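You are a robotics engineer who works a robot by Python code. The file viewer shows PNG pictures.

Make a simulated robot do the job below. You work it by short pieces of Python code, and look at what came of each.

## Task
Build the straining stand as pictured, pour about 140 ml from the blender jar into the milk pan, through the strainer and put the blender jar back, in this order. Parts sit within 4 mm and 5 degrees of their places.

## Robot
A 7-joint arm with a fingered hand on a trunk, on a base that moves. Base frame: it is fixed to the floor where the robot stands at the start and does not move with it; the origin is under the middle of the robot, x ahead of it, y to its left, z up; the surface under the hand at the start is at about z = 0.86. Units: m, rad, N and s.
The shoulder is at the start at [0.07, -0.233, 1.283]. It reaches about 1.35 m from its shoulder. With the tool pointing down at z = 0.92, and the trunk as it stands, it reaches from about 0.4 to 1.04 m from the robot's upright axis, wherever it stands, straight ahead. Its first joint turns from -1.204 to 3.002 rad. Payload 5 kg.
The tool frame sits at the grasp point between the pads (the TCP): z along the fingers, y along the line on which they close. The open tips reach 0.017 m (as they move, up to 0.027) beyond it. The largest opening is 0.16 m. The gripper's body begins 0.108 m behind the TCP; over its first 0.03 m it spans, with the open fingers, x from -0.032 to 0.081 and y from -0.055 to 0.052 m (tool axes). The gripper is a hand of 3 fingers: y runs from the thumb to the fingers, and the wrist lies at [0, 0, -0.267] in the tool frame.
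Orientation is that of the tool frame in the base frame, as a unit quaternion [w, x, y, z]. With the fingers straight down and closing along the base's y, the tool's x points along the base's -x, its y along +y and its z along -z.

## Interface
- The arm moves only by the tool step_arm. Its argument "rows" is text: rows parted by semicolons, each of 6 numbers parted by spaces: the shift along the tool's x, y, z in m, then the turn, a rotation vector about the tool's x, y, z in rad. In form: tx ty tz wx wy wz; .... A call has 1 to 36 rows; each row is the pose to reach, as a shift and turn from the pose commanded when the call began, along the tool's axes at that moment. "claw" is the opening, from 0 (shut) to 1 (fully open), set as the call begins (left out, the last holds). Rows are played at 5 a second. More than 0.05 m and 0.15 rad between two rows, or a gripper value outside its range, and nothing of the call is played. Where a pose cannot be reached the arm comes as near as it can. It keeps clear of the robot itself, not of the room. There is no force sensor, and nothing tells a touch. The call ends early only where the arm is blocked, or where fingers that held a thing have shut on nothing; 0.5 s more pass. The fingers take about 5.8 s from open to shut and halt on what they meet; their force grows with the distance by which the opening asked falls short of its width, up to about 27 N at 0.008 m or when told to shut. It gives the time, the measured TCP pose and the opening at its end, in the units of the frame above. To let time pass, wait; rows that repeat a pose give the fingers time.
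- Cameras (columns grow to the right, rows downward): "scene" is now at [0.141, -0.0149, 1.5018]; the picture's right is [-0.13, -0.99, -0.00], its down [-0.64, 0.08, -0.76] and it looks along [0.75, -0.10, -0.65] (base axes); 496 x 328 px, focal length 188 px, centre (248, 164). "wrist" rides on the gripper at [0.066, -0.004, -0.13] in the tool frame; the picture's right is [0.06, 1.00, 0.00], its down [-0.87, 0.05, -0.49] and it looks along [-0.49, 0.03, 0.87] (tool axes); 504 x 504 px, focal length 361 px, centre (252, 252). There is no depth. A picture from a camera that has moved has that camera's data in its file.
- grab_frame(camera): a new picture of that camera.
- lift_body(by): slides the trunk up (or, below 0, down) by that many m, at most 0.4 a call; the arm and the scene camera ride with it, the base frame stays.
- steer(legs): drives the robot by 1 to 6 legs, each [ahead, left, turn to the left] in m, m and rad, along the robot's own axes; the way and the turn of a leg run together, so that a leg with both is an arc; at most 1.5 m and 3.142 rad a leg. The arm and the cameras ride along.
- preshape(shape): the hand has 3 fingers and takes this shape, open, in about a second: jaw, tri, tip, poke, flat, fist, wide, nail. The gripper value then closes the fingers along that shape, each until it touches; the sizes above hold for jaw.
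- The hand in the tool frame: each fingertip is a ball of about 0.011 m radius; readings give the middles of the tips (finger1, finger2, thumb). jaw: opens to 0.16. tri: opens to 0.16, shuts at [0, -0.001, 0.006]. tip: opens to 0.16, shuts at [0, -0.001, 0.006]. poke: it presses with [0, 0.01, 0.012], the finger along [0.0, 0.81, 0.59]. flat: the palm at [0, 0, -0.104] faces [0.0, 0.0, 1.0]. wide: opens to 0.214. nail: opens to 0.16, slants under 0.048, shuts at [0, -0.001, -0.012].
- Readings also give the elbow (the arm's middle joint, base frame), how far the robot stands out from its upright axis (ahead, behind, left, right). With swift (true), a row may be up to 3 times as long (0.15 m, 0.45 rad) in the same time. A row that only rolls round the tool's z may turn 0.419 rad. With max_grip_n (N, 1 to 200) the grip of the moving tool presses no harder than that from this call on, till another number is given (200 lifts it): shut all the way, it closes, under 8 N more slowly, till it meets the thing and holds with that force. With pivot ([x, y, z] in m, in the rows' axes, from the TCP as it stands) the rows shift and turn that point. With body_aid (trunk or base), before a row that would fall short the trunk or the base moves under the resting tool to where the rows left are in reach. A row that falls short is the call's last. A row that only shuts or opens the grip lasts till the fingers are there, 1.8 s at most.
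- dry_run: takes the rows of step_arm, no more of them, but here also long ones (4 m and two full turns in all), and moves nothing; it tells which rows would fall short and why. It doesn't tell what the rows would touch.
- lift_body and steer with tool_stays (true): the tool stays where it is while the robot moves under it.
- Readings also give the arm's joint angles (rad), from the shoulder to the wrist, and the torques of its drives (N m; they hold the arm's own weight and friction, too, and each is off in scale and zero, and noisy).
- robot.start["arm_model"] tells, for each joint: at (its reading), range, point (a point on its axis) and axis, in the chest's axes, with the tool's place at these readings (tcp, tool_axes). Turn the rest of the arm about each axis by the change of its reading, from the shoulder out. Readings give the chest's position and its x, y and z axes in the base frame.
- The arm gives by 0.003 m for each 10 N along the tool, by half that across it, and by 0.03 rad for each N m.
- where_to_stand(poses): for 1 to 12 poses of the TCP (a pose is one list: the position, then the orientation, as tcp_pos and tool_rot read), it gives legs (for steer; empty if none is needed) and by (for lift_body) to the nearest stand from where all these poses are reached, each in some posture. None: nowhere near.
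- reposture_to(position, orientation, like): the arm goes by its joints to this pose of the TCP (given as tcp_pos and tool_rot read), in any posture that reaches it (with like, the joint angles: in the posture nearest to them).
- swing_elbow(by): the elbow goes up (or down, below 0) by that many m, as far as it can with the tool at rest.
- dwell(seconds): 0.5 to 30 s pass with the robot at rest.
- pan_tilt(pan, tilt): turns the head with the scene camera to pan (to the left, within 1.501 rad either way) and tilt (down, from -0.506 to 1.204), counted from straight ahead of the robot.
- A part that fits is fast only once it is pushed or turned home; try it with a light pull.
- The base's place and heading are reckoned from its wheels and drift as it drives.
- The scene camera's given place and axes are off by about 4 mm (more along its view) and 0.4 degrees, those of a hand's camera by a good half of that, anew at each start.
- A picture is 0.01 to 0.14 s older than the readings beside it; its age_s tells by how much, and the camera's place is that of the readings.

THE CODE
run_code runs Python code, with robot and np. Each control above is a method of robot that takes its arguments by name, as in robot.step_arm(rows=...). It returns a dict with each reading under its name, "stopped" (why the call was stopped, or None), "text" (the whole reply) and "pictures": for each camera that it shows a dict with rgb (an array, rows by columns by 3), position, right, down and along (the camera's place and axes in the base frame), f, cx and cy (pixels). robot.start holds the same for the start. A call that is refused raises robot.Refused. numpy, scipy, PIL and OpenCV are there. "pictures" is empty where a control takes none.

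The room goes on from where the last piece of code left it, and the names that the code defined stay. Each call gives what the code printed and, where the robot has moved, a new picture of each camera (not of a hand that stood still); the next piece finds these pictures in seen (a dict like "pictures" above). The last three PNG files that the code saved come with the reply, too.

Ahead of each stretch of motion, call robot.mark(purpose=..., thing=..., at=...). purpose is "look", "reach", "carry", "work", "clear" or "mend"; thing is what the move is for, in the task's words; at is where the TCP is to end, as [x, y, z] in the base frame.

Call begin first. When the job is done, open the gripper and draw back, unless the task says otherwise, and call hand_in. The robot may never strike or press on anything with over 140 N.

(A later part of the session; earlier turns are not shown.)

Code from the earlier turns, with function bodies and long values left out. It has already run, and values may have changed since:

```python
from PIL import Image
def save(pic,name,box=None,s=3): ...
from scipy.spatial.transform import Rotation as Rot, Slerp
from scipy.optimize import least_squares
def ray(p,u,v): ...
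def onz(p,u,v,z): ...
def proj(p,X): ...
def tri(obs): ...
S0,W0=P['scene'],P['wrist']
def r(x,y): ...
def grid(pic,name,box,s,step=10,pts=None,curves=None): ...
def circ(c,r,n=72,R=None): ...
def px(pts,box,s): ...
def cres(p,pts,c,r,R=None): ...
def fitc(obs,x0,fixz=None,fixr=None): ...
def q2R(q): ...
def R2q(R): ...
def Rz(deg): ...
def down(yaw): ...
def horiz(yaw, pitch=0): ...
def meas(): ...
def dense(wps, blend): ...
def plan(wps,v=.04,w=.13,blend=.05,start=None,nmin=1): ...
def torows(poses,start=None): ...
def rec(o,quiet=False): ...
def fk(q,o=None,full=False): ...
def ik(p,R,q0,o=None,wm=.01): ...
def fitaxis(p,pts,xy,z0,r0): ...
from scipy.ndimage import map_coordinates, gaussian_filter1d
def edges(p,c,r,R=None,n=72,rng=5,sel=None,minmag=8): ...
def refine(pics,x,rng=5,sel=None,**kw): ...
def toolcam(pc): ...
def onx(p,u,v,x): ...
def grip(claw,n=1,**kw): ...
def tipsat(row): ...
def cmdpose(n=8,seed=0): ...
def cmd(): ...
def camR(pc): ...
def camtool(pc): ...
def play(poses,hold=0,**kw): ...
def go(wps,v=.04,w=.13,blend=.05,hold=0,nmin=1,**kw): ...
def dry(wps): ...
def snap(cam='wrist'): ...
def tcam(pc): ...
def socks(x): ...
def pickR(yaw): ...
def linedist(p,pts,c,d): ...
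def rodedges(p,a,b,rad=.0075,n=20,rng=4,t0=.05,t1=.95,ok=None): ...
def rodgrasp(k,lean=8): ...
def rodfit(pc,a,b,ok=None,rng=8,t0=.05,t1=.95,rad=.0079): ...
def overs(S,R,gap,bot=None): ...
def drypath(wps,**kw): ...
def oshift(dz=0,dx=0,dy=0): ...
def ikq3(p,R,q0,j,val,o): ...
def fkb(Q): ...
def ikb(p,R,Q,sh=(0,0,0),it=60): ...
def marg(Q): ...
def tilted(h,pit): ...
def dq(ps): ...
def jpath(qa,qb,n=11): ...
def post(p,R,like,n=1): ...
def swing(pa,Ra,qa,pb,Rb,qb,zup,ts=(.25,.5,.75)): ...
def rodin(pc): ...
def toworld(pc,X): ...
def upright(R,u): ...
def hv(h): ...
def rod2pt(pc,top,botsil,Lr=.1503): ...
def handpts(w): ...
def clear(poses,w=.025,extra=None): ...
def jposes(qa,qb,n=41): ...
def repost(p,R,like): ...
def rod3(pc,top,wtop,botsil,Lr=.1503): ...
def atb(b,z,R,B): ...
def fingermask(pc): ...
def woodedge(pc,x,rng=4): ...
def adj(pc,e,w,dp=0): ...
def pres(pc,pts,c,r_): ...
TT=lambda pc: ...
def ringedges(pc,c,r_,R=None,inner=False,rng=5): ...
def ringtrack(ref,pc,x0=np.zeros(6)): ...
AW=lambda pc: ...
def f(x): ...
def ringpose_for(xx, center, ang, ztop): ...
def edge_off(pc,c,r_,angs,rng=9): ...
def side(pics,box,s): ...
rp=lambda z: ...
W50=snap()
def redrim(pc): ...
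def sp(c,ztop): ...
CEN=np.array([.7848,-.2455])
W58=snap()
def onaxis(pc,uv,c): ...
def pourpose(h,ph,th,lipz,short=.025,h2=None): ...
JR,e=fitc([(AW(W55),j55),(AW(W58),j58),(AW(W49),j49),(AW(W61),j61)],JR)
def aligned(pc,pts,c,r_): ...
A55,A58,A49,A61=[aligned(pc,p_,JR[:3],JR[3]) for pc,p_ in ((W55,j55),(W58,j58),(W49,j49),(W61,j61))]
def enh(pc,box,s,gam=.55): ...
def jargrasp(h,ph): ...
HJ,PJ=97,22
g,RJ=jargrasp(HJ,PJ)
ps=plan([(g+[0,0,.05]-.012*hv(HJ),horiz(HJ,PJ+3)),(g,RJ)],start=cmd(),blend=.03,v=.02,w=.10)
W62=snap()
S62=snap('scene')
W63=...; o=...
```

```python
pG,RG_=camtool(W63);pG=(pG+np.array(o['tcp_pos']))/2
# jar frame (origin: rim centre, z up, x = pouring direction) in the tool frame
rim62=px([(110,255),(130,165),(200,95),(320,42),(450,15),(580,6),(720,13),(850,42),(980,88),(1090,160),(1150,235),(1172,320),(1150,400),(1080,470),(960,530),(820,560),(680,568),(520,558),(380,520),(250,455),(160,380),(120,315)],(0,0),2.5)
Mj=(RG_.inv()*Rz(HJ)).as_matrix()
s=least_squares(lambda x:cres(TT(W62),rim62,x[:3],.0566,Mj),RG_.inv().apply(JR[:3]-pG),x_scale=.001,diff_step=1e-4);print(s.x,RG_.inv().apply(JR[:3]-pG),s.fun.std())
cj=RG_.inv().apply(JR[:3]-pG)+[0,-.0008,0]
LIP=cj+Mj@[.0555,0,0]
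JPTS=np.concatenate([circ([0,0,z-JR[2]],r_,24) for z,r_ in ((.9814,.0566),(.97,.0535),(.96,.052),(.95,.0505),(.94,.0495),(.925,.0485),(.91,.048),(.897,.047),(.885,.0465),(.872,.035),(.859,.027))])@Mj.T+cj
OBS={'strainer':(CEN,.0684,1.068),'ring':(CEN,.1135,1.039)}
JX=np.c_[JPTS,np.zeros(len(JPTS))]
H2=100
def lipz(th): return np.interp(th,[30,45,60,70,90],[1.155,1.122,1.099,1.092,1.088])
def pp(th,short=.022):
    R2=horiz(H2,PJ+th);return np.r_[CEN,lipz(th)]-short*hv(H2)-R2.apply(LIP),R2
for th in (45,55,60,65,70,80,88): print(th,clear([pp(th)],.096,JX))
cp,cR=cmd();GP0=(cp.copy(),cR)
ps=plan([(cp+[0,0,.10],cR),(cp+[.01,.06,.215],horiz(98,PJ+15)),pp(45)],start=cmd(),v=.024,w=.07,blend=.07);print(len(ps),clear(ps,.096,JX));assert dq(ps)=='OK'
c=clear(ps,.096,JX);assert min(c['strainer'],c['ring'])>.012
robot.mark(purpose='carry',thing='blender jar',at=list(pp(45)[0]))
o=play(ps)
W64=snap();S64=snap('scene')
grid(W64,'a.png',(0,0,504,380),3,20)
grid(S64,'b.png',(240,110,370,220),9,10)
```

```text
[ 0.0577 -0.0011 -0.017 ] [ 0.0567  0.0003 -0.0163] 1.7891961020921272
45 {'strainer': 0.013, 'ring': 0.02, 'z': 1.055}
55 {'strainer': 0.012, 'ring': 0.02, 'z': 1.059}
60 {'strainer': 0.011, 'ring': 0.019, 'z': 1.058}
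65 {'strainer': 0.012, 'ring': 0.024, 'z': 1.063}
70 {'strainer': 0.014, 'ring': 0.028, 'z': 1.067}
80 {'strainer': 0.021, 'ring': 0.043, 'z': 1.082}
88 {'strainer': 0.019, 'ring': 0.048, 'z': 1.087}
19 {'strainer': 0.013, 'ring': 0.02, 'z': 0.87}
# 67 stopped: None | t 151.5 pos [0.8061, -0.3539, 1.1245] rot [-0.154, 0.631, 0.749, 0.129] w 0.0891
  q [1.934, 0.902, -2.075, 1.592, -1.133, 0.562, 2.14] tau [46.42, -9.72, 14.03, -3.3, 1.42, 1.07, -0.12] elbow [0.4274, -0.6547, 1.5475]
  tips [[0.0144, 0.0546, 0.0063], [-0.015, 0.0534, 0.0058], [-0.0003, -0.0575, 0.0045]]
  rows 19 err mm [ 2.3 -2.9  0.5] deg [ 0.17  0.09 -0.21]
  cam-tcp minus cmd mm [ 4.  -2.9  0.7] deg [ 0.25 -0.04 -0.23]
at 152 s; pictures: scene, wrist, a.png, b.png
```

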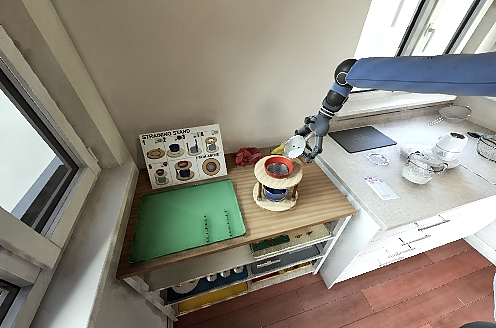

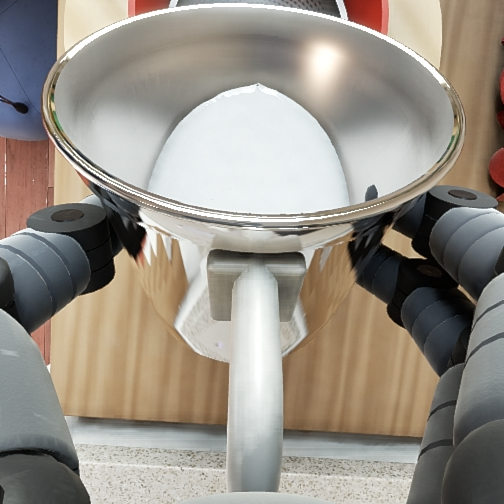

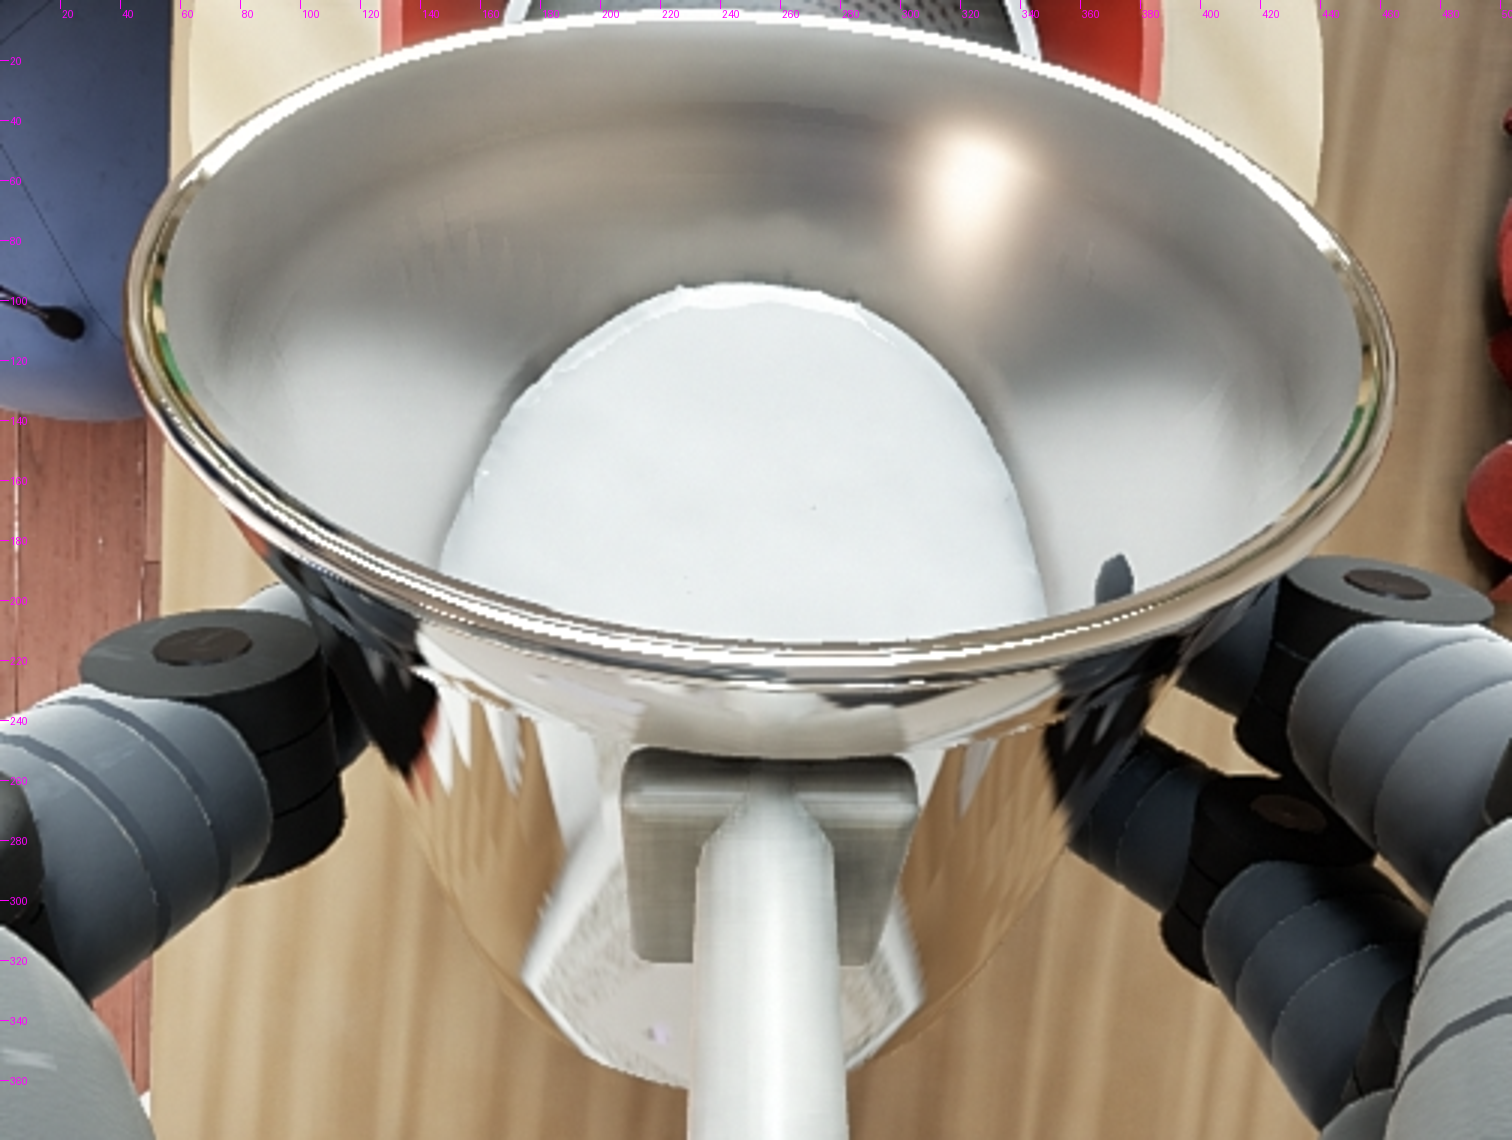

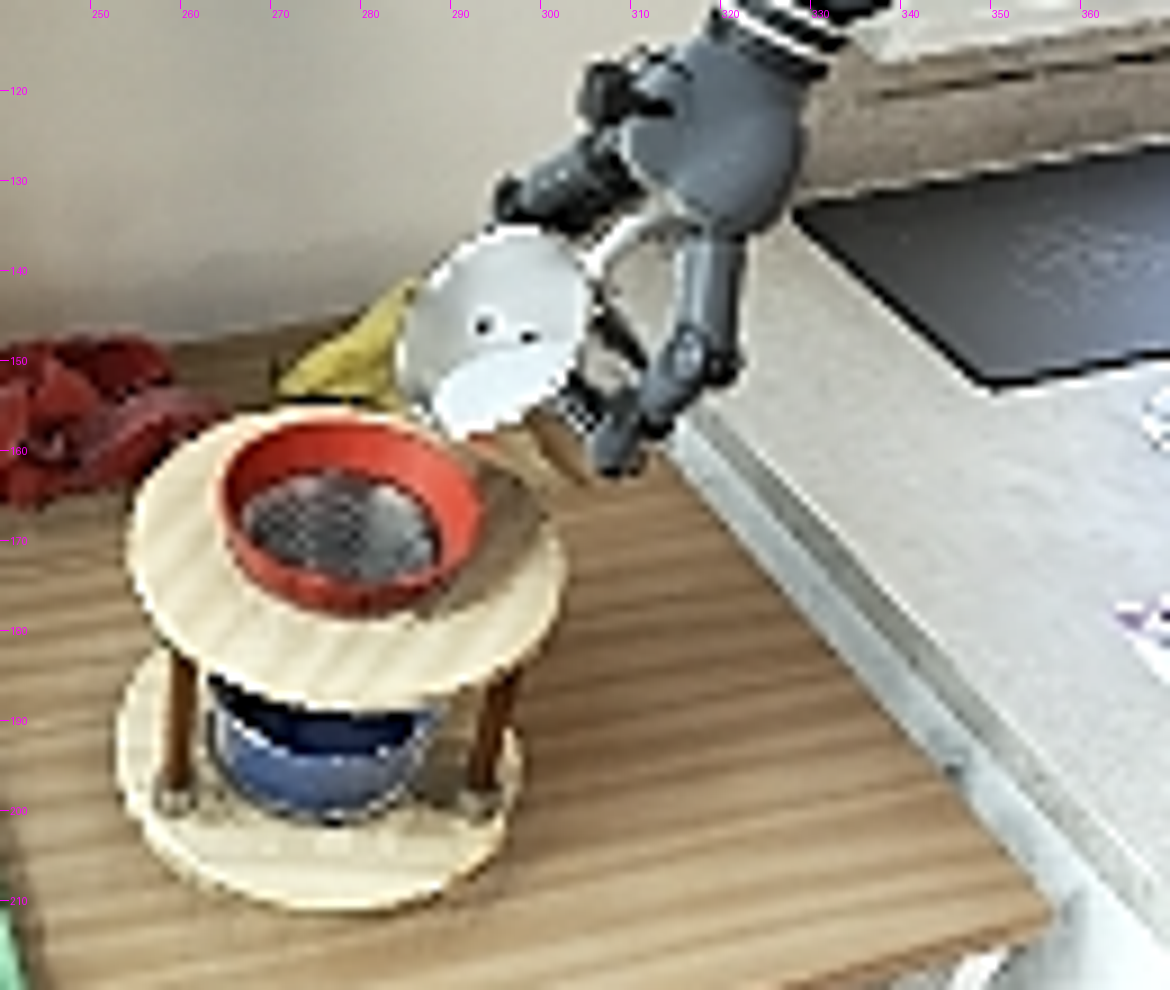

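```python
def tongue(pc,u0=250):
    col=pc['rgb'][12:205,u0-4:u0+5].astype(float).mean((1,2));g_=gaussian_filter1d(col,1,order=1);j=np.argmax(g_)
    a,b,c=g_[j-1:j+2] if 0<j<len(g_)-1 else (0,1,0);return 12+j+.5+.5*(a-c)/(a-2*b+c)
seq=[]
for i in range(8):
    oo=robot.grab_frame(camera='wrist');pc=oo['pictures']['wrist'];seq.append(pc);print(round(tongue(pc),1),end=' ')
print(tongue(W64),tongue(seen['wrist']))
side(seq[-3:],(130,60,370,220),2).save('a.png')
```

```text
87.3 87.3 88.3 87.6 88.2 88.3 88.2 87.9 94.49205374822874 85.4903028246394
at 158 s; pictures: a.png
```

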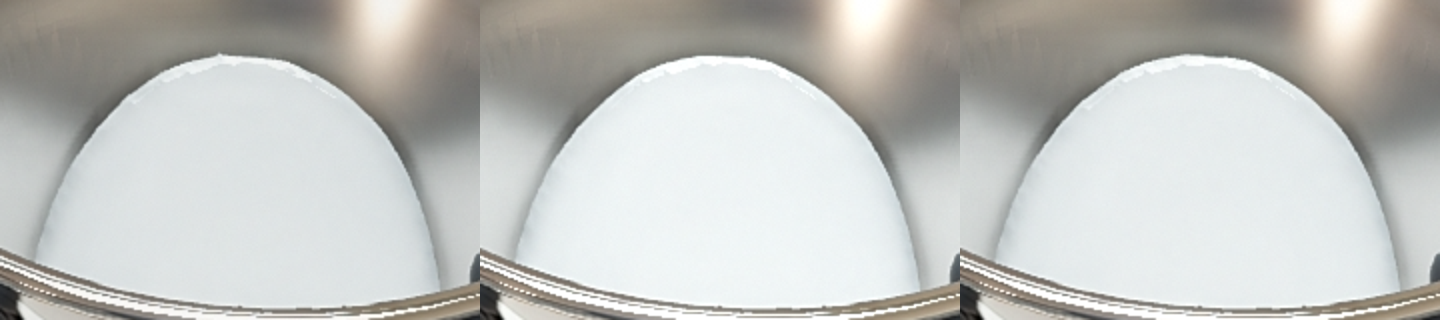

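```python
W65=seq[-1]
def raycirc(T,pts,c,r_,M):
    C=circ(c,r_,1440,M);out=[]
    for u,v in pts:
        o_,d=ray(T,u,v);out.append(np.linalg.norm(np.cross(C-o_,d),axis=1).min())
    return np.array(out)
out64=px([(124,320),(140,235),(200,150),(320,72),(480,25),(690,5),(860,14),(1040,55),(1200,118),(1320,205),(1385,300),(1398,380),(1375,470),(1290,560),(1150,632),(980,675),(810,690),(620,675),(440,625),(290,545),(180,450),(135,385)],(0,0),3)
in64=px([(163,305),(178,235),(235,160),(340,90),(490,42),(690,23),(860,32),(1030,68),(1180,130),(1290,208),(1350,295),(1362,365),(1340,440),(1265,520),(1130,590),(970,630),(810,643),(620,628),(450,580),(310,510),(215,425),(175,360)],(0,0),3)
T=TT(W64)
def f(x):
    M=Rot.from_rotvec([x[5],x[6],0]).as_matrix();M=Mj@M
    return np.r_[(raycirc(T,out64,x[:3],x[3],M)-x[4])*3000,(raycirc(T,in64,x[:3],x[3],M)-x[4])*3000,(x[3]+x[4]-.0566)*1e5,x[5]/.003,x[6]/.003]
s=least_squares(f,np.r_[.0577,-.0015,-.017,.0552,.0014,0,0],x_scale=.001,loss='soft_l1');print(s.x,s.fun[:-3].std())
JC=s.x[:3];MJ=Mj@Rot.from_rotvec([s.x[5],s.x[6],0]).as_matrix()
def jarcam(T):
    d=dict(T);d['position']=MJ.T@(T['position']-JC)
    for k in('right','down','along'): d[k]=MJ.T@T[k]
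    return d
TJ=jarcam(T);print(TJ['position'])
PZ=np.array([.885,.911,.925,.94,.95,.96,.97,.9814])-.9814;PR=np.array([.0452,.0466,.0473,.0483,.0493,.0506,.0521,.0539])
def wallhit(u,v):
    o_,d=ray(TJ,u,v);t=np.linspace(.06,.3,2401);X=o_+t[:,None]*d;ins=np.linalg.norm(X[:,:2],axis=1)<np.interp(X[:,2],PZ,PR)
    return X[np.where(ins)[0][-1]]
def liqedge(pc,c=(248,215),sign=-1,angs=np.arange(15,166,10),rmin=25,rmax=190):
    im=pc['rgb'].astype(float).mean(2);out=[]
    for a in angs:
        t=np.arange(rmin,rmax,.5);xy=np.array(c)+t[:,None]*[np.cos(np.radians(a)),-np.sin(np.radians(a))]
        pr=map_coordinates(im,[xy[:,1]-.5,xy[:,0]-.5],order=1);g_=sign*gaussian_filter1d(pr,2,order=1);out.append(xy[np.argmax(g_)])
    return np.array(out)
def upj(pc): return MJ.T@camtool(pc)[1].inv().apply([0,0,1])
E0=liqedge(W63,(248,230),1,np.arange(40,141,10),40,90);X0=np.array([wallhit(*q) for q in E0]);print('upright level',np.round(X0[:,2]*1e3,1),upj(W63))
E=liqedge(W65,rmin=50,rmax=150);X=np.array([wallhit(*q) for q in E]);n=upj(W65);print(n,np.degrees(np.arccos(n[2])),'plane',np.round(X@n*1e3,1),'z',np.round(X[:,2]*1e3))
sil=px([(310,590),(350,690),(390,785),(425,845),(470,878),(520,897),(572,908),(720,893),(770,866),(820,820),(860,755),(920,655),(980,560)],(0,0),2.5)
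for z in np.arange(-.12,-.05,.005): print(round(z,3),round(min(np.linalg.norm(onz(TJ,q[0]-2.3,q[1],z)[:2]) for q in sil)*1e3,1),end=' | ')
print();print([np.round(np.linalg.norm(onz(TJ,q[0]-2.3,q[1],-.096)[:2])*1e3,1) for q in sil])
def volume(n,d,floor):
    # floor: list of (z, r) below the wall
    zs=np.arange(floor[0][0],0,.0002)+.0001;r_=np.interp(zs,np.r_[[a for a,b in floor],PZ[1:]],np.r_[[b for a,b in floor],PR[1:]])
    sxy=max(np.hypot(n[0],n[1]),1e-6);a=np.clip((d-n[2]*zs)/sxy/r_,-1,1)
    return float((r_**2*(np.pi-np.arccos(a)+a*np.sqrt(1-a*a))).sum()*.0002*1e6)
FL={'flat-.090':[(-.090,.0454)],'flat-.095':[(-.095,.0452)],'flat-.100':[(-.1,.045)],'cone-.105':[(-.105,.026),(-.095,.0452)],'cone-.118':[(-.118,.024),(-.095,.0452)],'flat-.118':[(-.118,.044)]}
nth=lambda th:np.array([-np.sin(np.radians(th)),0,np.cos(np.radians(th))])
for k,fl in FL.items():
    print(k,'V0',round(volume(nth(0),np.median(X0[:,2]),fl)),'V45',round(volume(n,np.median(X@n),fl)),[(th,round(volume(nth(th),nth(th)@[.0539,0,0],fl))) for th in (60,65,70,75,78,80,82,84,86)])
```

```text
[ 0.0575 -0.0016 -0.0156  0.0553  0.0013 -0.0035 -0.0115] 0.9916101857846573
[-0.102   0.0016  0.0501]
upright level [-72.1 -71.7 -72.1 -71.9 -71.8 -71.8 -71.7 -71.7 -71.5 -71.5 -71.3] [ 0.0115 -0.0035  0.9999]
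[-0.6945 -0.0051  0.7195] 43.989280855545296 plane [-54.3 -54.3 -54.5 -54.3 -54.5 -54.9 -55.2 -55.5 -55.2 -54.7 -54.6 -54.2 -54.1 -53.9 -53.7 -14.9] z [-57. -51. -46. -41. -37. -33. -30. -29. -30. -31. -35. -39. -44. -49. -54. -31.]
-0.12 38.5 | -0.115 40.3 | -0.11 42.2 | -0.105 44.0 | -0.1 45.8 | -0.095 47.0 | -0.09 47.6 | -0.085 47.6 | -0.08 47.6 | -0.075 47.8 | -0.07 48.3 | -0.065 48.8 | -0.06 49.3 | -0.055 48.9 | 
[np.float64(67.5), np.float64(51.8), np.float64(47.8), np.float64(49.0), np.float64(48.6), np.float64(47.8), np.float64(47.3), np.float64(47.1), np.float64(46.9), np.float64(46.9), np.float64(48.4), np.float64(62.2), np.float64(87.9)]
flat-.090 V0 121 V45 125 [(60, 113), (65, 77), (70, 47), (75, 24), (78, 12), (80, 6), (82, 2), (84, 0), (86, 0)]
flat-.095 V0 153 V45 149 [(60, 129), (65, 88), (70, 55), (75, 28), (78, 15), (80, 8), (82, 3), (84, 0), (86, 0)]
flat-.100 V0 186 V45 175 [(60, 146), (65, 101), (70, 63), (75, 32), (78, 17), (80, 9), (82, 4), (84, 0), (86, 0)]
cone-.105 V0 194 V45 185 [(60, 152), (65, 104), (70, 63), (75, 31), (78, 16), (80, 8), (82, 3), (84, 0), (86, 0)]
cone-.118 V0 243 V45 231 [(60, 184), (65, 125), (70, 75), (75, 35), (78, 18), (80, 9), (82, 3), (84, 0), (86, 0)]
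flat-.118 V0 297 V45 280 [(60, 216), (65, 152), (70, 96), (75, 51), (78, 28), (80, 16), (82, 7), (84, 1), (86, 0)]
at 158 s; pictures: none, as the robot has not moved
```

```python
from scipy.interpolate import PchipInterpolator
def lipz(th): return float(PchipInterpolator([0,15,30,45,60,70,90],[1.185,1.172,1.150,1.122,1.099,1.092,1.088])(th))
def shortf(th): return float(PchipInterpolator([0,20,45,55,90],[.075,.05,.024,.024,.024])(th))
def pq(th): return pp(th,shortf(th))
for th in (0,5,10,20,30,40,45,60,68): print(th,pq(th)[0],clear([pq(th)],.096,JX))
DTH=1.0   # the jar's true tilt reads about 1 degree under the commanded one
up=[45.5,46.8,48.6,50.6,52.6,54.4,56,57.3,58.4,59.4,60.3,61.2,62.1,63,63.9,64.8,65.7,66.6,67.4,68.1,68.6,68.8,68.8]
ps=[pq(t) for t in up];assert dq(ps)=='OK'
robot.mark(purpose='work',thing='blender jar',at=list(ps[-1][0]))
o=play(ps)
W66=snap();S66=snap('scene')
k=np.arange(1,21)/20;dn=68.8+(8-68.8)*(k-np.sin(2*np.pi*k)/(2*np.pi)*.85)
robot.mark(purpose='work',thing='blender jar',at=list(pq(8)[0]))
o=play([pq(t) for t in dn])
seq=[snap() for i in range(3)];S67=snap('scene');print([tongue(p) for p in seq])
side([W66,seq[-1]],(0,0,504,300),1).resize((1512,450),Image.BICUBIC).save('a.png')
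side([S66,S67],(240,110,340,220),7).save('b.png')
side(seq,(160,150,340,225),3).save('c.png')
```

```text
0 [ 0.8089 -0.38    1.1262] {'strainer': 0.026, 'ring': 0.024, 'z': 1.062}
5 [ 0.8086 -0.3783  1.1283] {'strainer': 0.025, 'ring': 0.023, 'z': 1.062}
10 [ 0.8082 -0.3763  1.1299] {'strainer': 0.025, 'ring': 0.022, 'z': 1.061}
20 [ 0.8074 -0.3715  1.1315] {'strainer': 0.025, 'ring': 0.022, 'z': 1.06}
30 [ 0.8059 -0.3631  1.1299] {'strainer': 0.022, 'ring': 0.021, 'z': 1.058}
40 [ 0.8044 -0.3546  1.1257] {'strainer': 0.016, 'ring': 0.021, 'z': 1.055}
45 [ 0.8041 -0.3529  1.124 ] {'strainer': 0.014, 'ring': 0.02, 'z': 1.055}
60 [ 0.8035 -0.3496  1.1229] {'strainer': 0.012, 'ring': 0.019, 'z': 1.058}
68 [ 0.8028 -0.3455  1.1279] {'strainer': 0.015, 'ring': 0.026, 'z': 1.065}
# 68 stopped: None | t 165.8 pos [0.8029, -0.3463, 1.1265] rot [0.003, 0.644, 0.765, -0.006] w 0.0891
  q [2.021, 0.747, -2.154, 1.703, -1.278, 0.274, 2.302] tau [47.87, -9.4, 14.47, -3.51, 0.41, -0.05, -0.08] elbow [0.4676, -0.5941, 1.6044]
  tips [[0.0144, 0.0546, 0.0063], [-0.015, 0.0534, 0.0058], [-0.0003, -0.0575, 0.0045]]
  rows 23 err mm [ 0.2 -1.3 -2.1] deg [ 0.04  0.32 -0.19]
  cam-tcp minus cmd mm [ 0.8 -1.5 -0.8] deg [ 0.05  0.22 -0.16]
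# 69 stopped: None | t 170.9 pos [0.8096, -0.3781, 1.1292] rot [-0.383, 0.557, 0.663, 0.322] w 0.0891
  q [1.693, 0.997, -1.955, 1.332, -0.958, 1.141, 1.976] tau [46.75, -4.26, 15.09, -0.69, 1.75, 2.27, -0.05] elbow [0.4043, -0.6855, 1.4598]
  tips [[0.0144, 0.0546, 0.0063], [-0.015, 0.0534, 0.0058], [-0.0003, -0.0575, 0.0045]]
  rows 20 err mm [ 1.2 -1.  -0.2] deg [ 0.05 -0.01 -0.08]
  cam-tcp minus cmd mm [ 0.8 -0.7  0.3] deg [ 0.06 -0.12 -0.15]
  cam-tcp minus cmd mm [ 0.9 -0.8  0.1] deg [ 0.05 -0.11 -0.16]
  cam-tcp minus cmd mm [ 0.9 -0.7  0.2] deg [ 0.05 -0.12 -0.16]
[np.float64(186.67128769776804), np.float64(27.113502714002088), np.float64(27.03618457127447)]
at 173 s; pictures: scene, wrist, a.png, b.png, c.png
```

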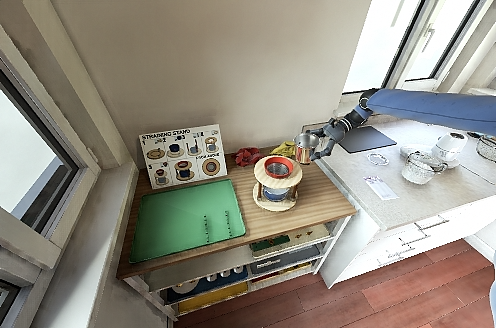

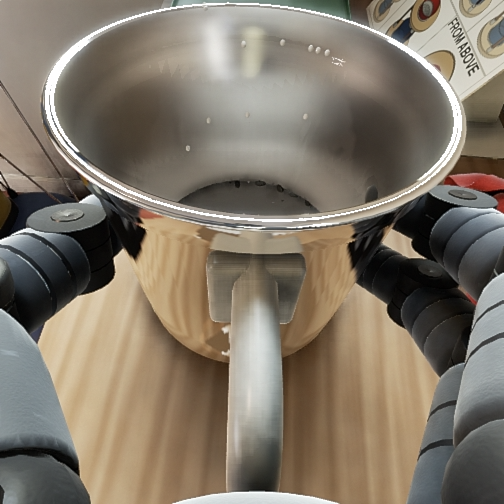

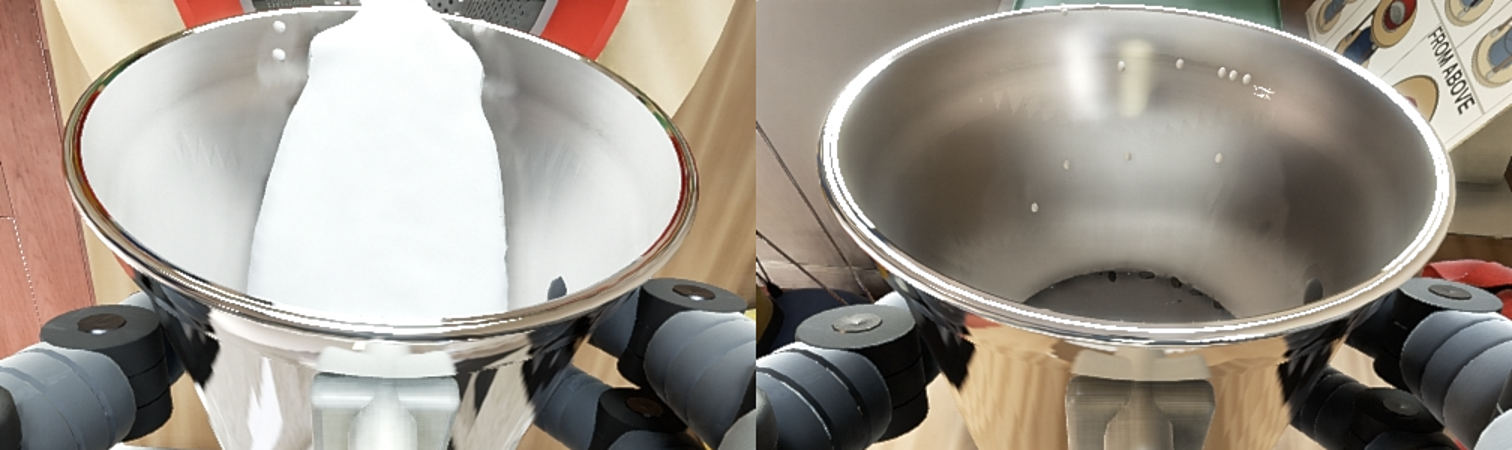

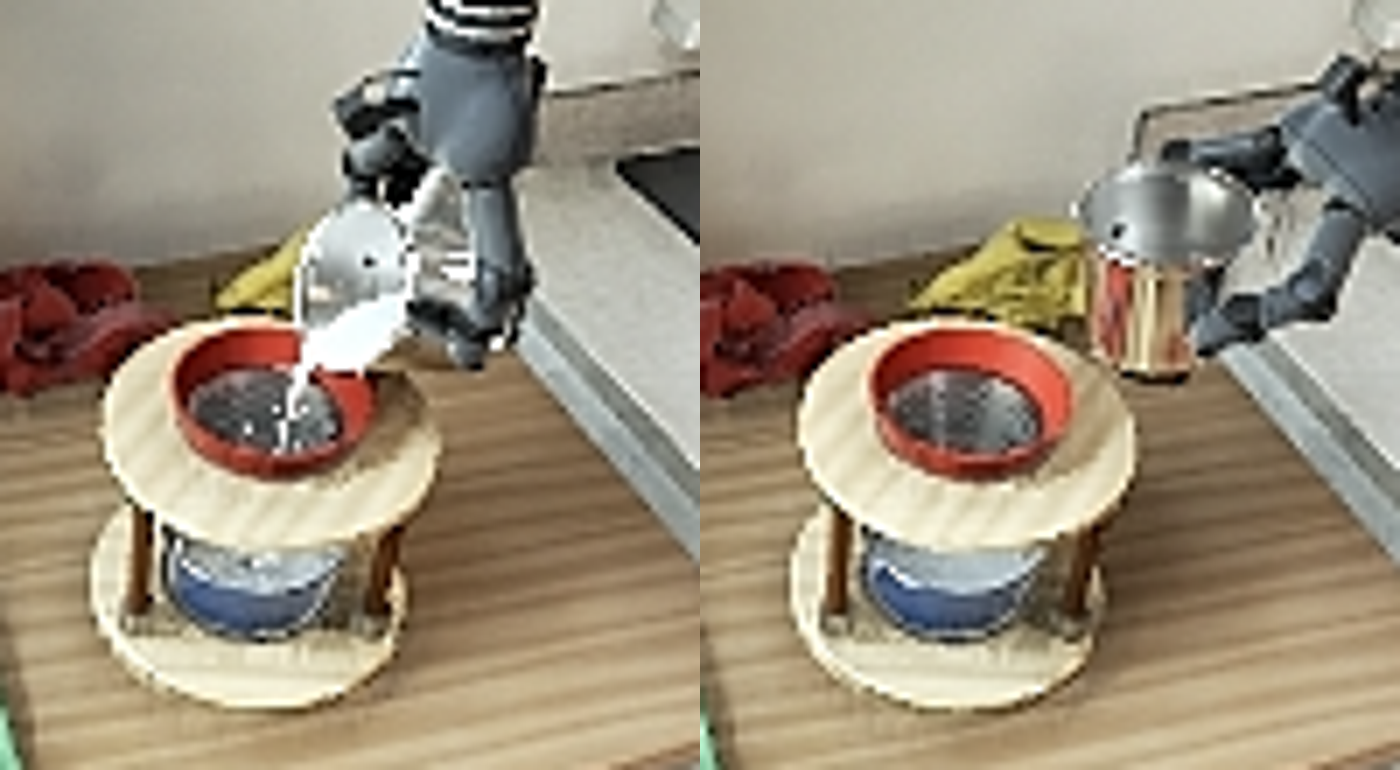

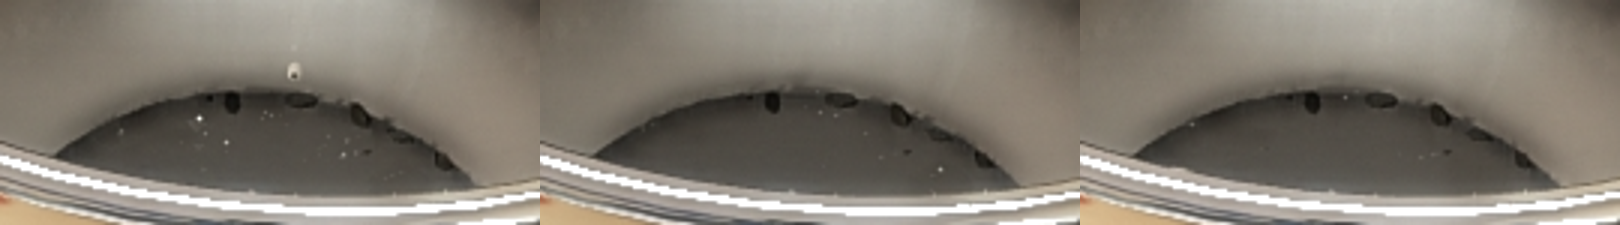

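```python
W67=seq[-1]
def level(pc,dark=True):
    E=liqedge(pc,(248,250),1,np.arange(46,135,4),58,82);X=np.array([wallhit(*q) for q in E]);n=upj(pc);return n,X@n,E
for pc in seq:
    n,d,E=level(pc);print(np.degrees(np.arccos(n[2])),np.round(d/n[2]*1e3,1),np.median(d/n[2]))
n8,d8=n,np.median(d)
print('poured by level',np.pi*.0462**2*(np.median(X0[:,2])-d8/n8[2])*1e6)
E66=np.array([(172,160),(177,130),(186,100),(197,75),(337,190),(336,150),(332,110),(325,80)],float)
im=W66['rgb'].astype(float).mean(2)
for i,(u,v) in enumerate(E66):
    pr=gaussian_filter1d(im[int(v),int(u)-7:int(u)+8],1,order=1)*(1 if u<250 else -1);E66[i]=(int(u)-7+np.argmax(pr)+.5,v+.5)
X66=np.array([wallhit(*q) for q in E66]);n66=upj(W66);print(np.degrees(np.arccos(n66[2])),'head over lip mm',np.round((X66@n66-n66@[.0545,0,.0005])*1e3,1),np.round(X66[:,2]*1e3))
n45=upj(W65);d45=np.median(np.array([wallhit(*q) for q in liqedge(W65,rmin=50,rmax=150)])@n45)
FL.update({'flat-.105':[(-.105,.0447)],'flat-.110':[(-.11,.0444)],'round-.112':[(-.112,.036),(-.108,.041),(-.1,.0445)]})
for k,fl in FL.items():
    print(k,'V0',round(volume(nth(0),np.median(X0[:,2]),fl)),'V45',round(volume(n45,d45,fl)),'V68 flowing',round(volume(n66,np.median(X66@n66),fl)),'V8',round(volume(n8,d8,fl)),[(th,round(volume(nth(th),nth(th)@[.0539,0,0],fl))) for th in (65,67.8,70,72,74,76,78,80)])
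side([W63,W67],(180,190,330,340),5).save('a.png')
pT_,RT_=camtool(W67)
grid(S67,'b.png',(285,125,340,175),20,5,curves=[pT_+RT_.apply(circ([0,0,z],r_,48)@MJ.T+JC) for z,r_ in ((0,.0553),(-.098,.0465),(-.1225,.026))])
```

```text
7.148762701047949 [-83.9 -84.2 -84.5 -84.2 -83.4 -83.  -84.  -84.4 -83.3 -79.3 -83.5 -83.7 -83.5 -84.1 -83.8 -83.6 -90.2 -83.7 -83.5 -83.6 -83.9 -83.5 -83.8] -0.08374140611508794
7.154851884464319 [-83.5 -84.2 -84.1 -83.9 -83.4 -83.  -83.  -84.1 -83.3 -83.6 -82.6 -83.  -84.2 -83.8 -83.8 -84.  -83.8 -83.7 -83.5 -83.6 -83.5 -83.1 -83.8] -0.08362046578654707
7.1589125469048085 [-83.9 -84.2 -84.1 -84.2 -83.4 -83.  -83.6 -84.5 -83.3 -83.6 -84.2 -83.  -83.2 -84.1 -83.8 -84.  -83.8 -83.7 -83.5 -83.6 -83.9 -83.5 -83.8] -0.0838094802261427
poured by level 80.94985394928429
67.89191356429224 head over lip mm [2.7 2.  1.6 1.3 5.4 4.7 4.3 3.1] [-55. -43. -31. -23. -61. -45. -30. -21.]
flat-.090 V0 121 V45 125 V68 flowing 75 V8 41 [(65, 77), (67.8, 60), (70, 47), (72, 37), (74, 28), (76, 20), (78, 12), (80, 6)]
flat-.095 V0 153 V45 149 V68 flowing 85 V8 73 [(65, 88), (67.8, 69), (70, 55), (72, 43), (74, 32), (76, 23), (78, 15), (80, 8)]
flat-.100 V0 186 V45 175 V68 flowing 96 V8 105 [(65, 101), (67.8, 79), (70, 63), (72, 50), (74, 38), (76, 27), (78, 17), (80, 9)]
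cone-.105 V0 194 V45 185 V68 flowing 98 V8 114 [(65, 104), (67.8, 80), (70, 63), (72, 49), (74, 36), (76, 25), (78, 16), (80, 8)]
cone-.118 V0 243 V45 231 V68 flowing 116 V8 162 [(65, 125), (67.8, 96), (70, 75), (72, 58), (74, 42), (76, 29), (78, 18), (80, 9)]
flat-.118 V0 297 V45 280 V68 flowing 141 V8 217 [(65, 152), (67.8, 120), (70, 96), (72, 77), (74, 59), (76, 43), (78, 28), (80, 16)]
flat-.105 V0 217 V45 203 V68 flowing 108 V8 137 [(65, 114), (67.8, 89), (70, 71), (72, 56), (74, 43), (76, 31), (78, 20), (80, 11)]
flat-.110 V0 248 V45 231 V68 flowing 120 V8 168 [(65, 128), (67.8, 100), (70, 80), (72, 64), (74, 49), (76, 35), (78, 23), (80, 13)]
round-.112 V0 248 V45 234 V68 flowing 119 V8 168 [(65, 128), (67.8, 100), (70, 79), (72, 63), (74, 47), (76, 33), (78, 21), (80, 11)]
at 173 s; pictures: a.png, b.png
```

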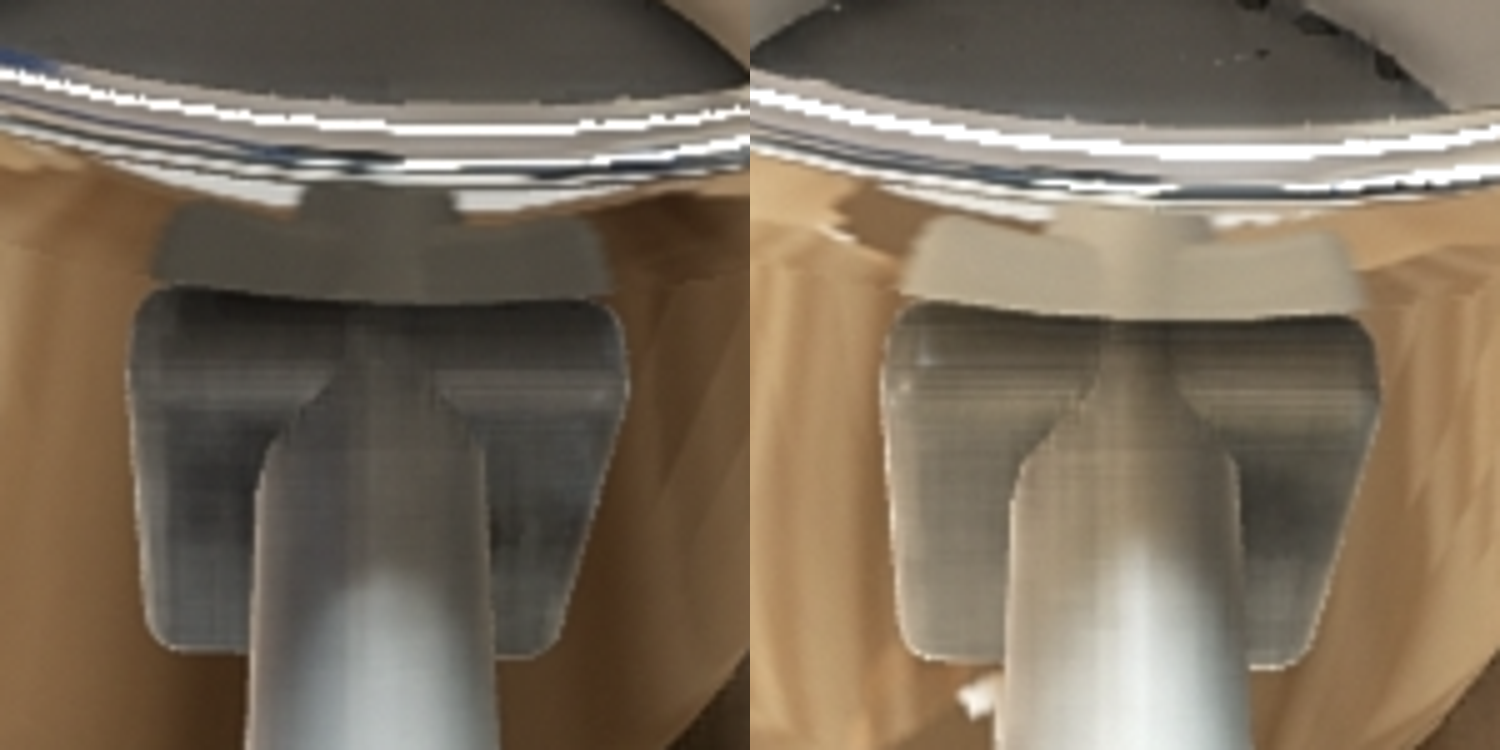

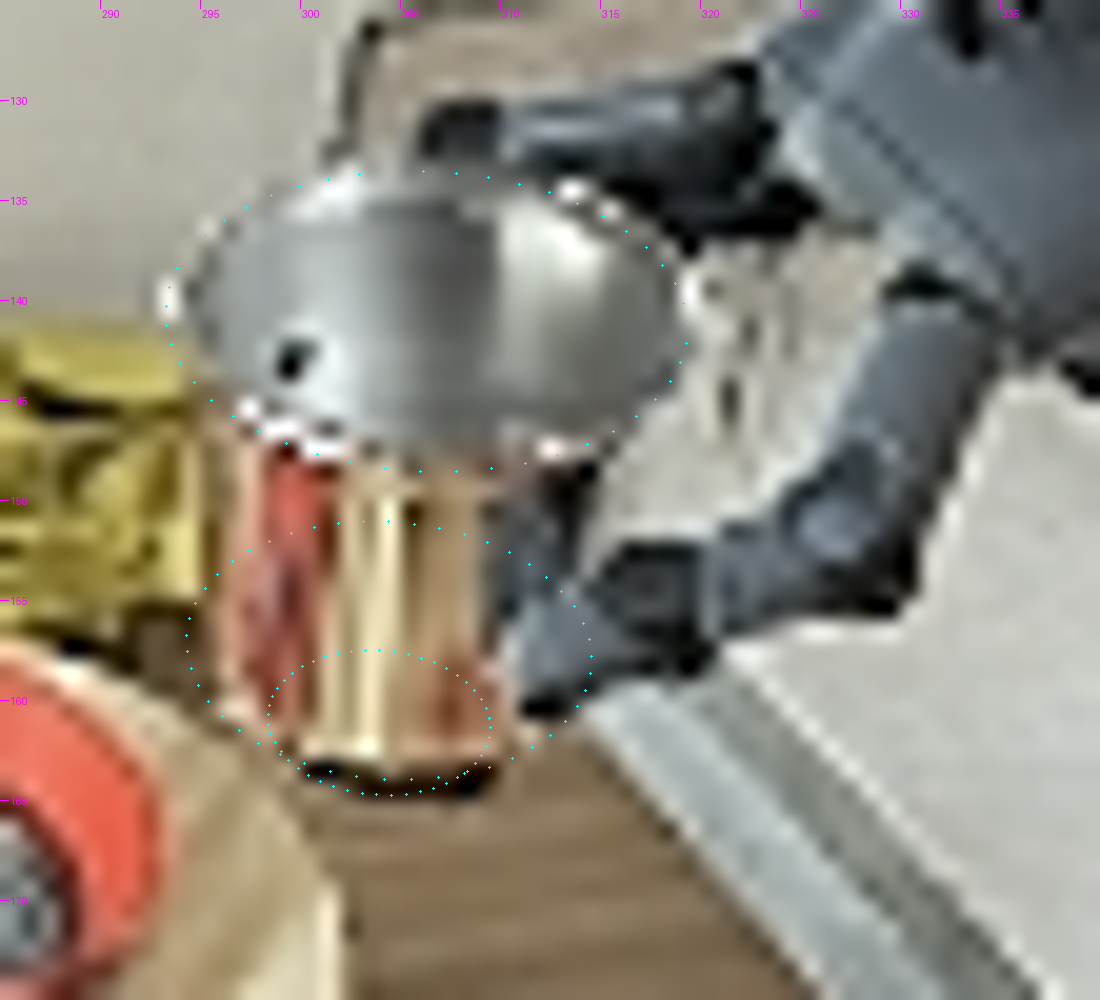

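```python
def normoff(A,B,pts,ctr=(252,112),half=7):
    a=A['rgb'].astype(float).mean(2);b=B['rgb'].astype(float).mean(2);out=[]
    C=proj(T,circ(JC,.0553,720,MJ))
    for q in pts:
        i=np.argmin(np.linalg.norm(C-q,axis=1));t=C[(i+1)%720]-C[i-1];n=np.array([t[1],-t[0]])/np.linalg.norm(t);t/=np.linalg.norm(t)
        s_=np.arange(-half,half+.1,.25)
        def prof(im,d): return gaussian_filter1d(np.mean([map_coordinates(im,((q+k*t+(s_+d)[:,None]*n)-.5).T[::-1],order=1,mode='nearest') for k in range(-3,4)],0),3,order=1)
        pa=prof(a,0);ds=np.arange(-6,6.01,.1);cc=[np.corrcoef(pa,prof(b,d))[0,1] for d in ds];j=np.argmax(cc);out.append((C[i]+ds[j]*n,cc[j],ds[j]))
    return out
Cp=proj(T,circ(JC,.0553,36,MJ));res=normoff(W67,W63,Cp);print([(round(d,1),round(c,2)) for _,c,d in res])
pts=np.array([q for q,c,d in res if c>.8])
Gp=np.array([0,0,.006])
def posefrom(x):
    Q=Rot.from_rotvec(MJ@[x[3],x[4],0]).as_matrix();return Gp+Q@(JC-Gp)+MJ@x[:3],Q@MJ
s=least_squares(lambda x:np.r_[cres(T,pts,posefrom(x-1)[0],.0553,posefrom(x-1)[1])/.3,(x[:3]-1)/.0005,(x[3:]-1)/.02],np.ones(5),x_scale=[.001]*3+[.01]*2,diff_step=1e-5);x=s.x-1;print(x[:3]*1e3,np.degrees(x[3:]),s.fun[:-5].std())
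JC0,MJ0=posefrom(x);JC1,MJ1=JC,MJ
JC,MJ=JC0,MJ0;TJ=jarcam(T);X0=np.array([wallhit(*q) for q in E0]);z0=np.median(X0[:,2]);print('level0',z0,upj(W63))
JC,MJ=JC1,MJ1;TJ=jarcam(T)
print('poured',np.pi*.0462**2*(z0-d8/n8[2])*1e6)
for zf in (-.095,-.0965,-.098):
    fl=[(zf,.0452)];V0=volume(nth(0),z0,fl);print(zf,round(V0),round(volume(n8,d8,fl)),[(th,round(V0-volume(nth(th),nth(th)@[.0539,0,0]+.0015,fl))) for th in (67.8,75,76,77,78,79,80)])
```

```text
[(np.float64(0.4), np.float64(0.99)), (np.float64(0.4), np.float64(0.95)), (np.float64(0.1), np.float64(0.84)), (np.float64(0.2), np.float64(0.96)), (np.float64(-0.1), np.float64(0.89)), (np.float64(-0.3), np.float64(0.91)), (np.float64(-0.1), np.float64(0.99)), (np.float64(-0.2), np.float64(0.91)), (np.float64(-0.7), np.float64(0.98)), (np.float64(-0.7), np.float64(0.98)), (np.float64(-0.2), np.float64(0.96)), (np.float64(-0.0), np.float64(0.89)), (np.float64(0.7), np.float64(0.94)), (np.float64(-5.0), np.float64(0.64)), (np.float64(-6.0), np.float64(0.83)), (np.float64(3.0), np.float64(0.78)), (np.float64(3.9), np.float64(0.7)), (np.float64(4.2), np.float64(0.85)), (np.float64(4.4), np.float64(0.88)), (np.float64(4.6), np.float64(0.92)), (np.float64(4.3), np.float64(0.85)), (np.float64(3.8), np.float64(0.88)), (np.float64(-4.7), np.float64(0.79)), (np.float64(-2.7), np.float64(0.47)), (np.float64(2.2), np.float64(0.72)), (np.float64(1.5), np.float64(0.73)), (np.float64(1.0), np.float64(0.77)), (np.float64(-0.1), np.float64(0.97)), (np.float64(0.1), np.float64(0.9)), (np.float64(0.1), np.float64(0.9)), (np.float64(-3.1), np.float64(0.83)), (np.float64(0.2), np.float64(0.95)), (np.float64(0.2), np.float64(0.99)), (np.float64(0.4), np.float64(0.99)), (np.float64(0.3), np.float64(0.98)), (np.float64(0.6), np.float64(0.98))]
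[0.2552 0.1285 0.0588] [-0.5372  0.2648] 4.76915808652977
level0 -0.07171540888574202 [ 0.0069 -0.0129  0.9999]
poured 81.0972915145334
-0.095 153 73 [(67.8, 75), (75, 118), (76, 123), (77, 128), (78, 133), (79, 137), (80, 140)]
-0.0965 164 83 [(67.8, 82), (75, 128), (76, 133), (77, 138), (78, 142), (79, 146), (80, 150)]
-0.098 173 93 [(67.8, 88), (75, 135), (76, 141), (77, 146), (78, 150), (79, 155), (80, 159)]
at 173 s; pictures: none, as the robot has not moved
```

```python
up=PchipInterpolator([0,1,2,4,8,12,15,18,21,25,29,32,33,34],[8,8.7,10.5,17,34,50,59,64.6,68.2,72.2,76,78.2,78.6,78.6])(np.arange(1,35))
ps=[pq(t) for t in up];assert dq(ps)=='OK';print(clear(ps,.096,JX))
robot.mark(purpose='work',thing='blender jar',at=list(ps[-1][0]))
o=play(ps)
W68=snap();S68=snap('scene')
k=np.arange(1,21)/20;dn=78.6+(3-78.6)*(k-np.sin(2*np.pi*k)/(2*np.pi)*.85)
robot.mark(purpose='work',thing='blender jar',at=list(pq(3)[0]))
o=play([pq(t) for t in dn])
S69=snap('scene');seq=[snap() for i in range(2)]
for pc in seq:
    E=liqedge(pc,(248,270),1,np.arange(62,119,4),57,78);X=np.array([wallhit(*q) for q in E]);n=upj(pc);print(np.round(X@n/n[2]*1e3,1),'poured',np.pi*.046**2*(z0-np.median(X@n/n[2]))*1e6)
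side([W68,seq[-1]],(0,0,504,300),1).resize((1512,450),Image.BICUBIC).save('a.png')
side([S68,S69],(240,110,340,220),7).save('b.png')
side(seq,(170,165,330,225),5).save('c.png')
```

```text
{'strainer': 0.012, 'ring': 0.018, 'z': 1.055}
# 70 stopped: None | t 182.7 pos [0.8013, -0.3377, 1.1371] rot [0.069, 0.641, 0.762, -0.059] w 0.0891
  q [2.065, 0.649, -2.213, 1.742, -1.326, 0.199, 2.391] tau [48.56, -8.32, 10.77, -5.03, -0.29, -0.36, -0.22] elbow [0.4889, -0.548, 1.6337]
  tips [[0.0144, 0.0546, 0.0063], [-0.015, 0.0534, 0.0058], [-0.0003, -0.0575, 0.0045]]
  rows 34 err mm [-0.2  0.2 -1.2] deg [ 0.16  0.11 -0.15]
  cam-tcp minus cmd mm [ 1.7 -1.4 -0.5] deg [ 0.19  0.07 -0.12]
# 71 stopped: None | t 188.0 pos [0.8089, -0.379, 1.1277] rot [-0.412, 0.542, 0.644, 0.348] w 0.0891
  q [1.662, 1.002, -1.955, 1.306, -0.887, 1.23, 2.005] tau [46.63, -4.43, 14.1, -0.36, 1.53, 2.33, -0.15] elbow [0.4026, -0.6884, 1.4481]
  tips [[0.0144, 0.0546, 0.0063], [-0.015, 0.0534, 0.0058], [-0.0003, -0.0575, 0.0045]]
  rows 20 err mm [ 0.2 -0.   0.1] deg [ 0.31 -0.04 -0.23]
  cam-tcp minus cmd mm [-0.3 -2.  -0.5] deg [ 0.19 -0.03 -0.26]
  cam-tcp minus cmd mm [-0.3 -2.  -0.5] deg [ 0.19 -0.03 -0.26]
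[ -91.3  -93.1  -88.8  -92.2  -92.5  -95.4  -91.4  -95.9  -88.9  -95.1  -99.3  -93.7  -98.9  -95.4 -105. ] poured 146.37203280020037
[ -91.7  -93.1  -88.8  -92.2  -92.8  -95.7  -91.4  -91.5  -88.9  -94.6  -99.7  -93.4  -95.1 -106.2 -105. ] poured 142.43041427180165
at 189 s; pictures: scene, wrist, a.png, b.png, c.png
```

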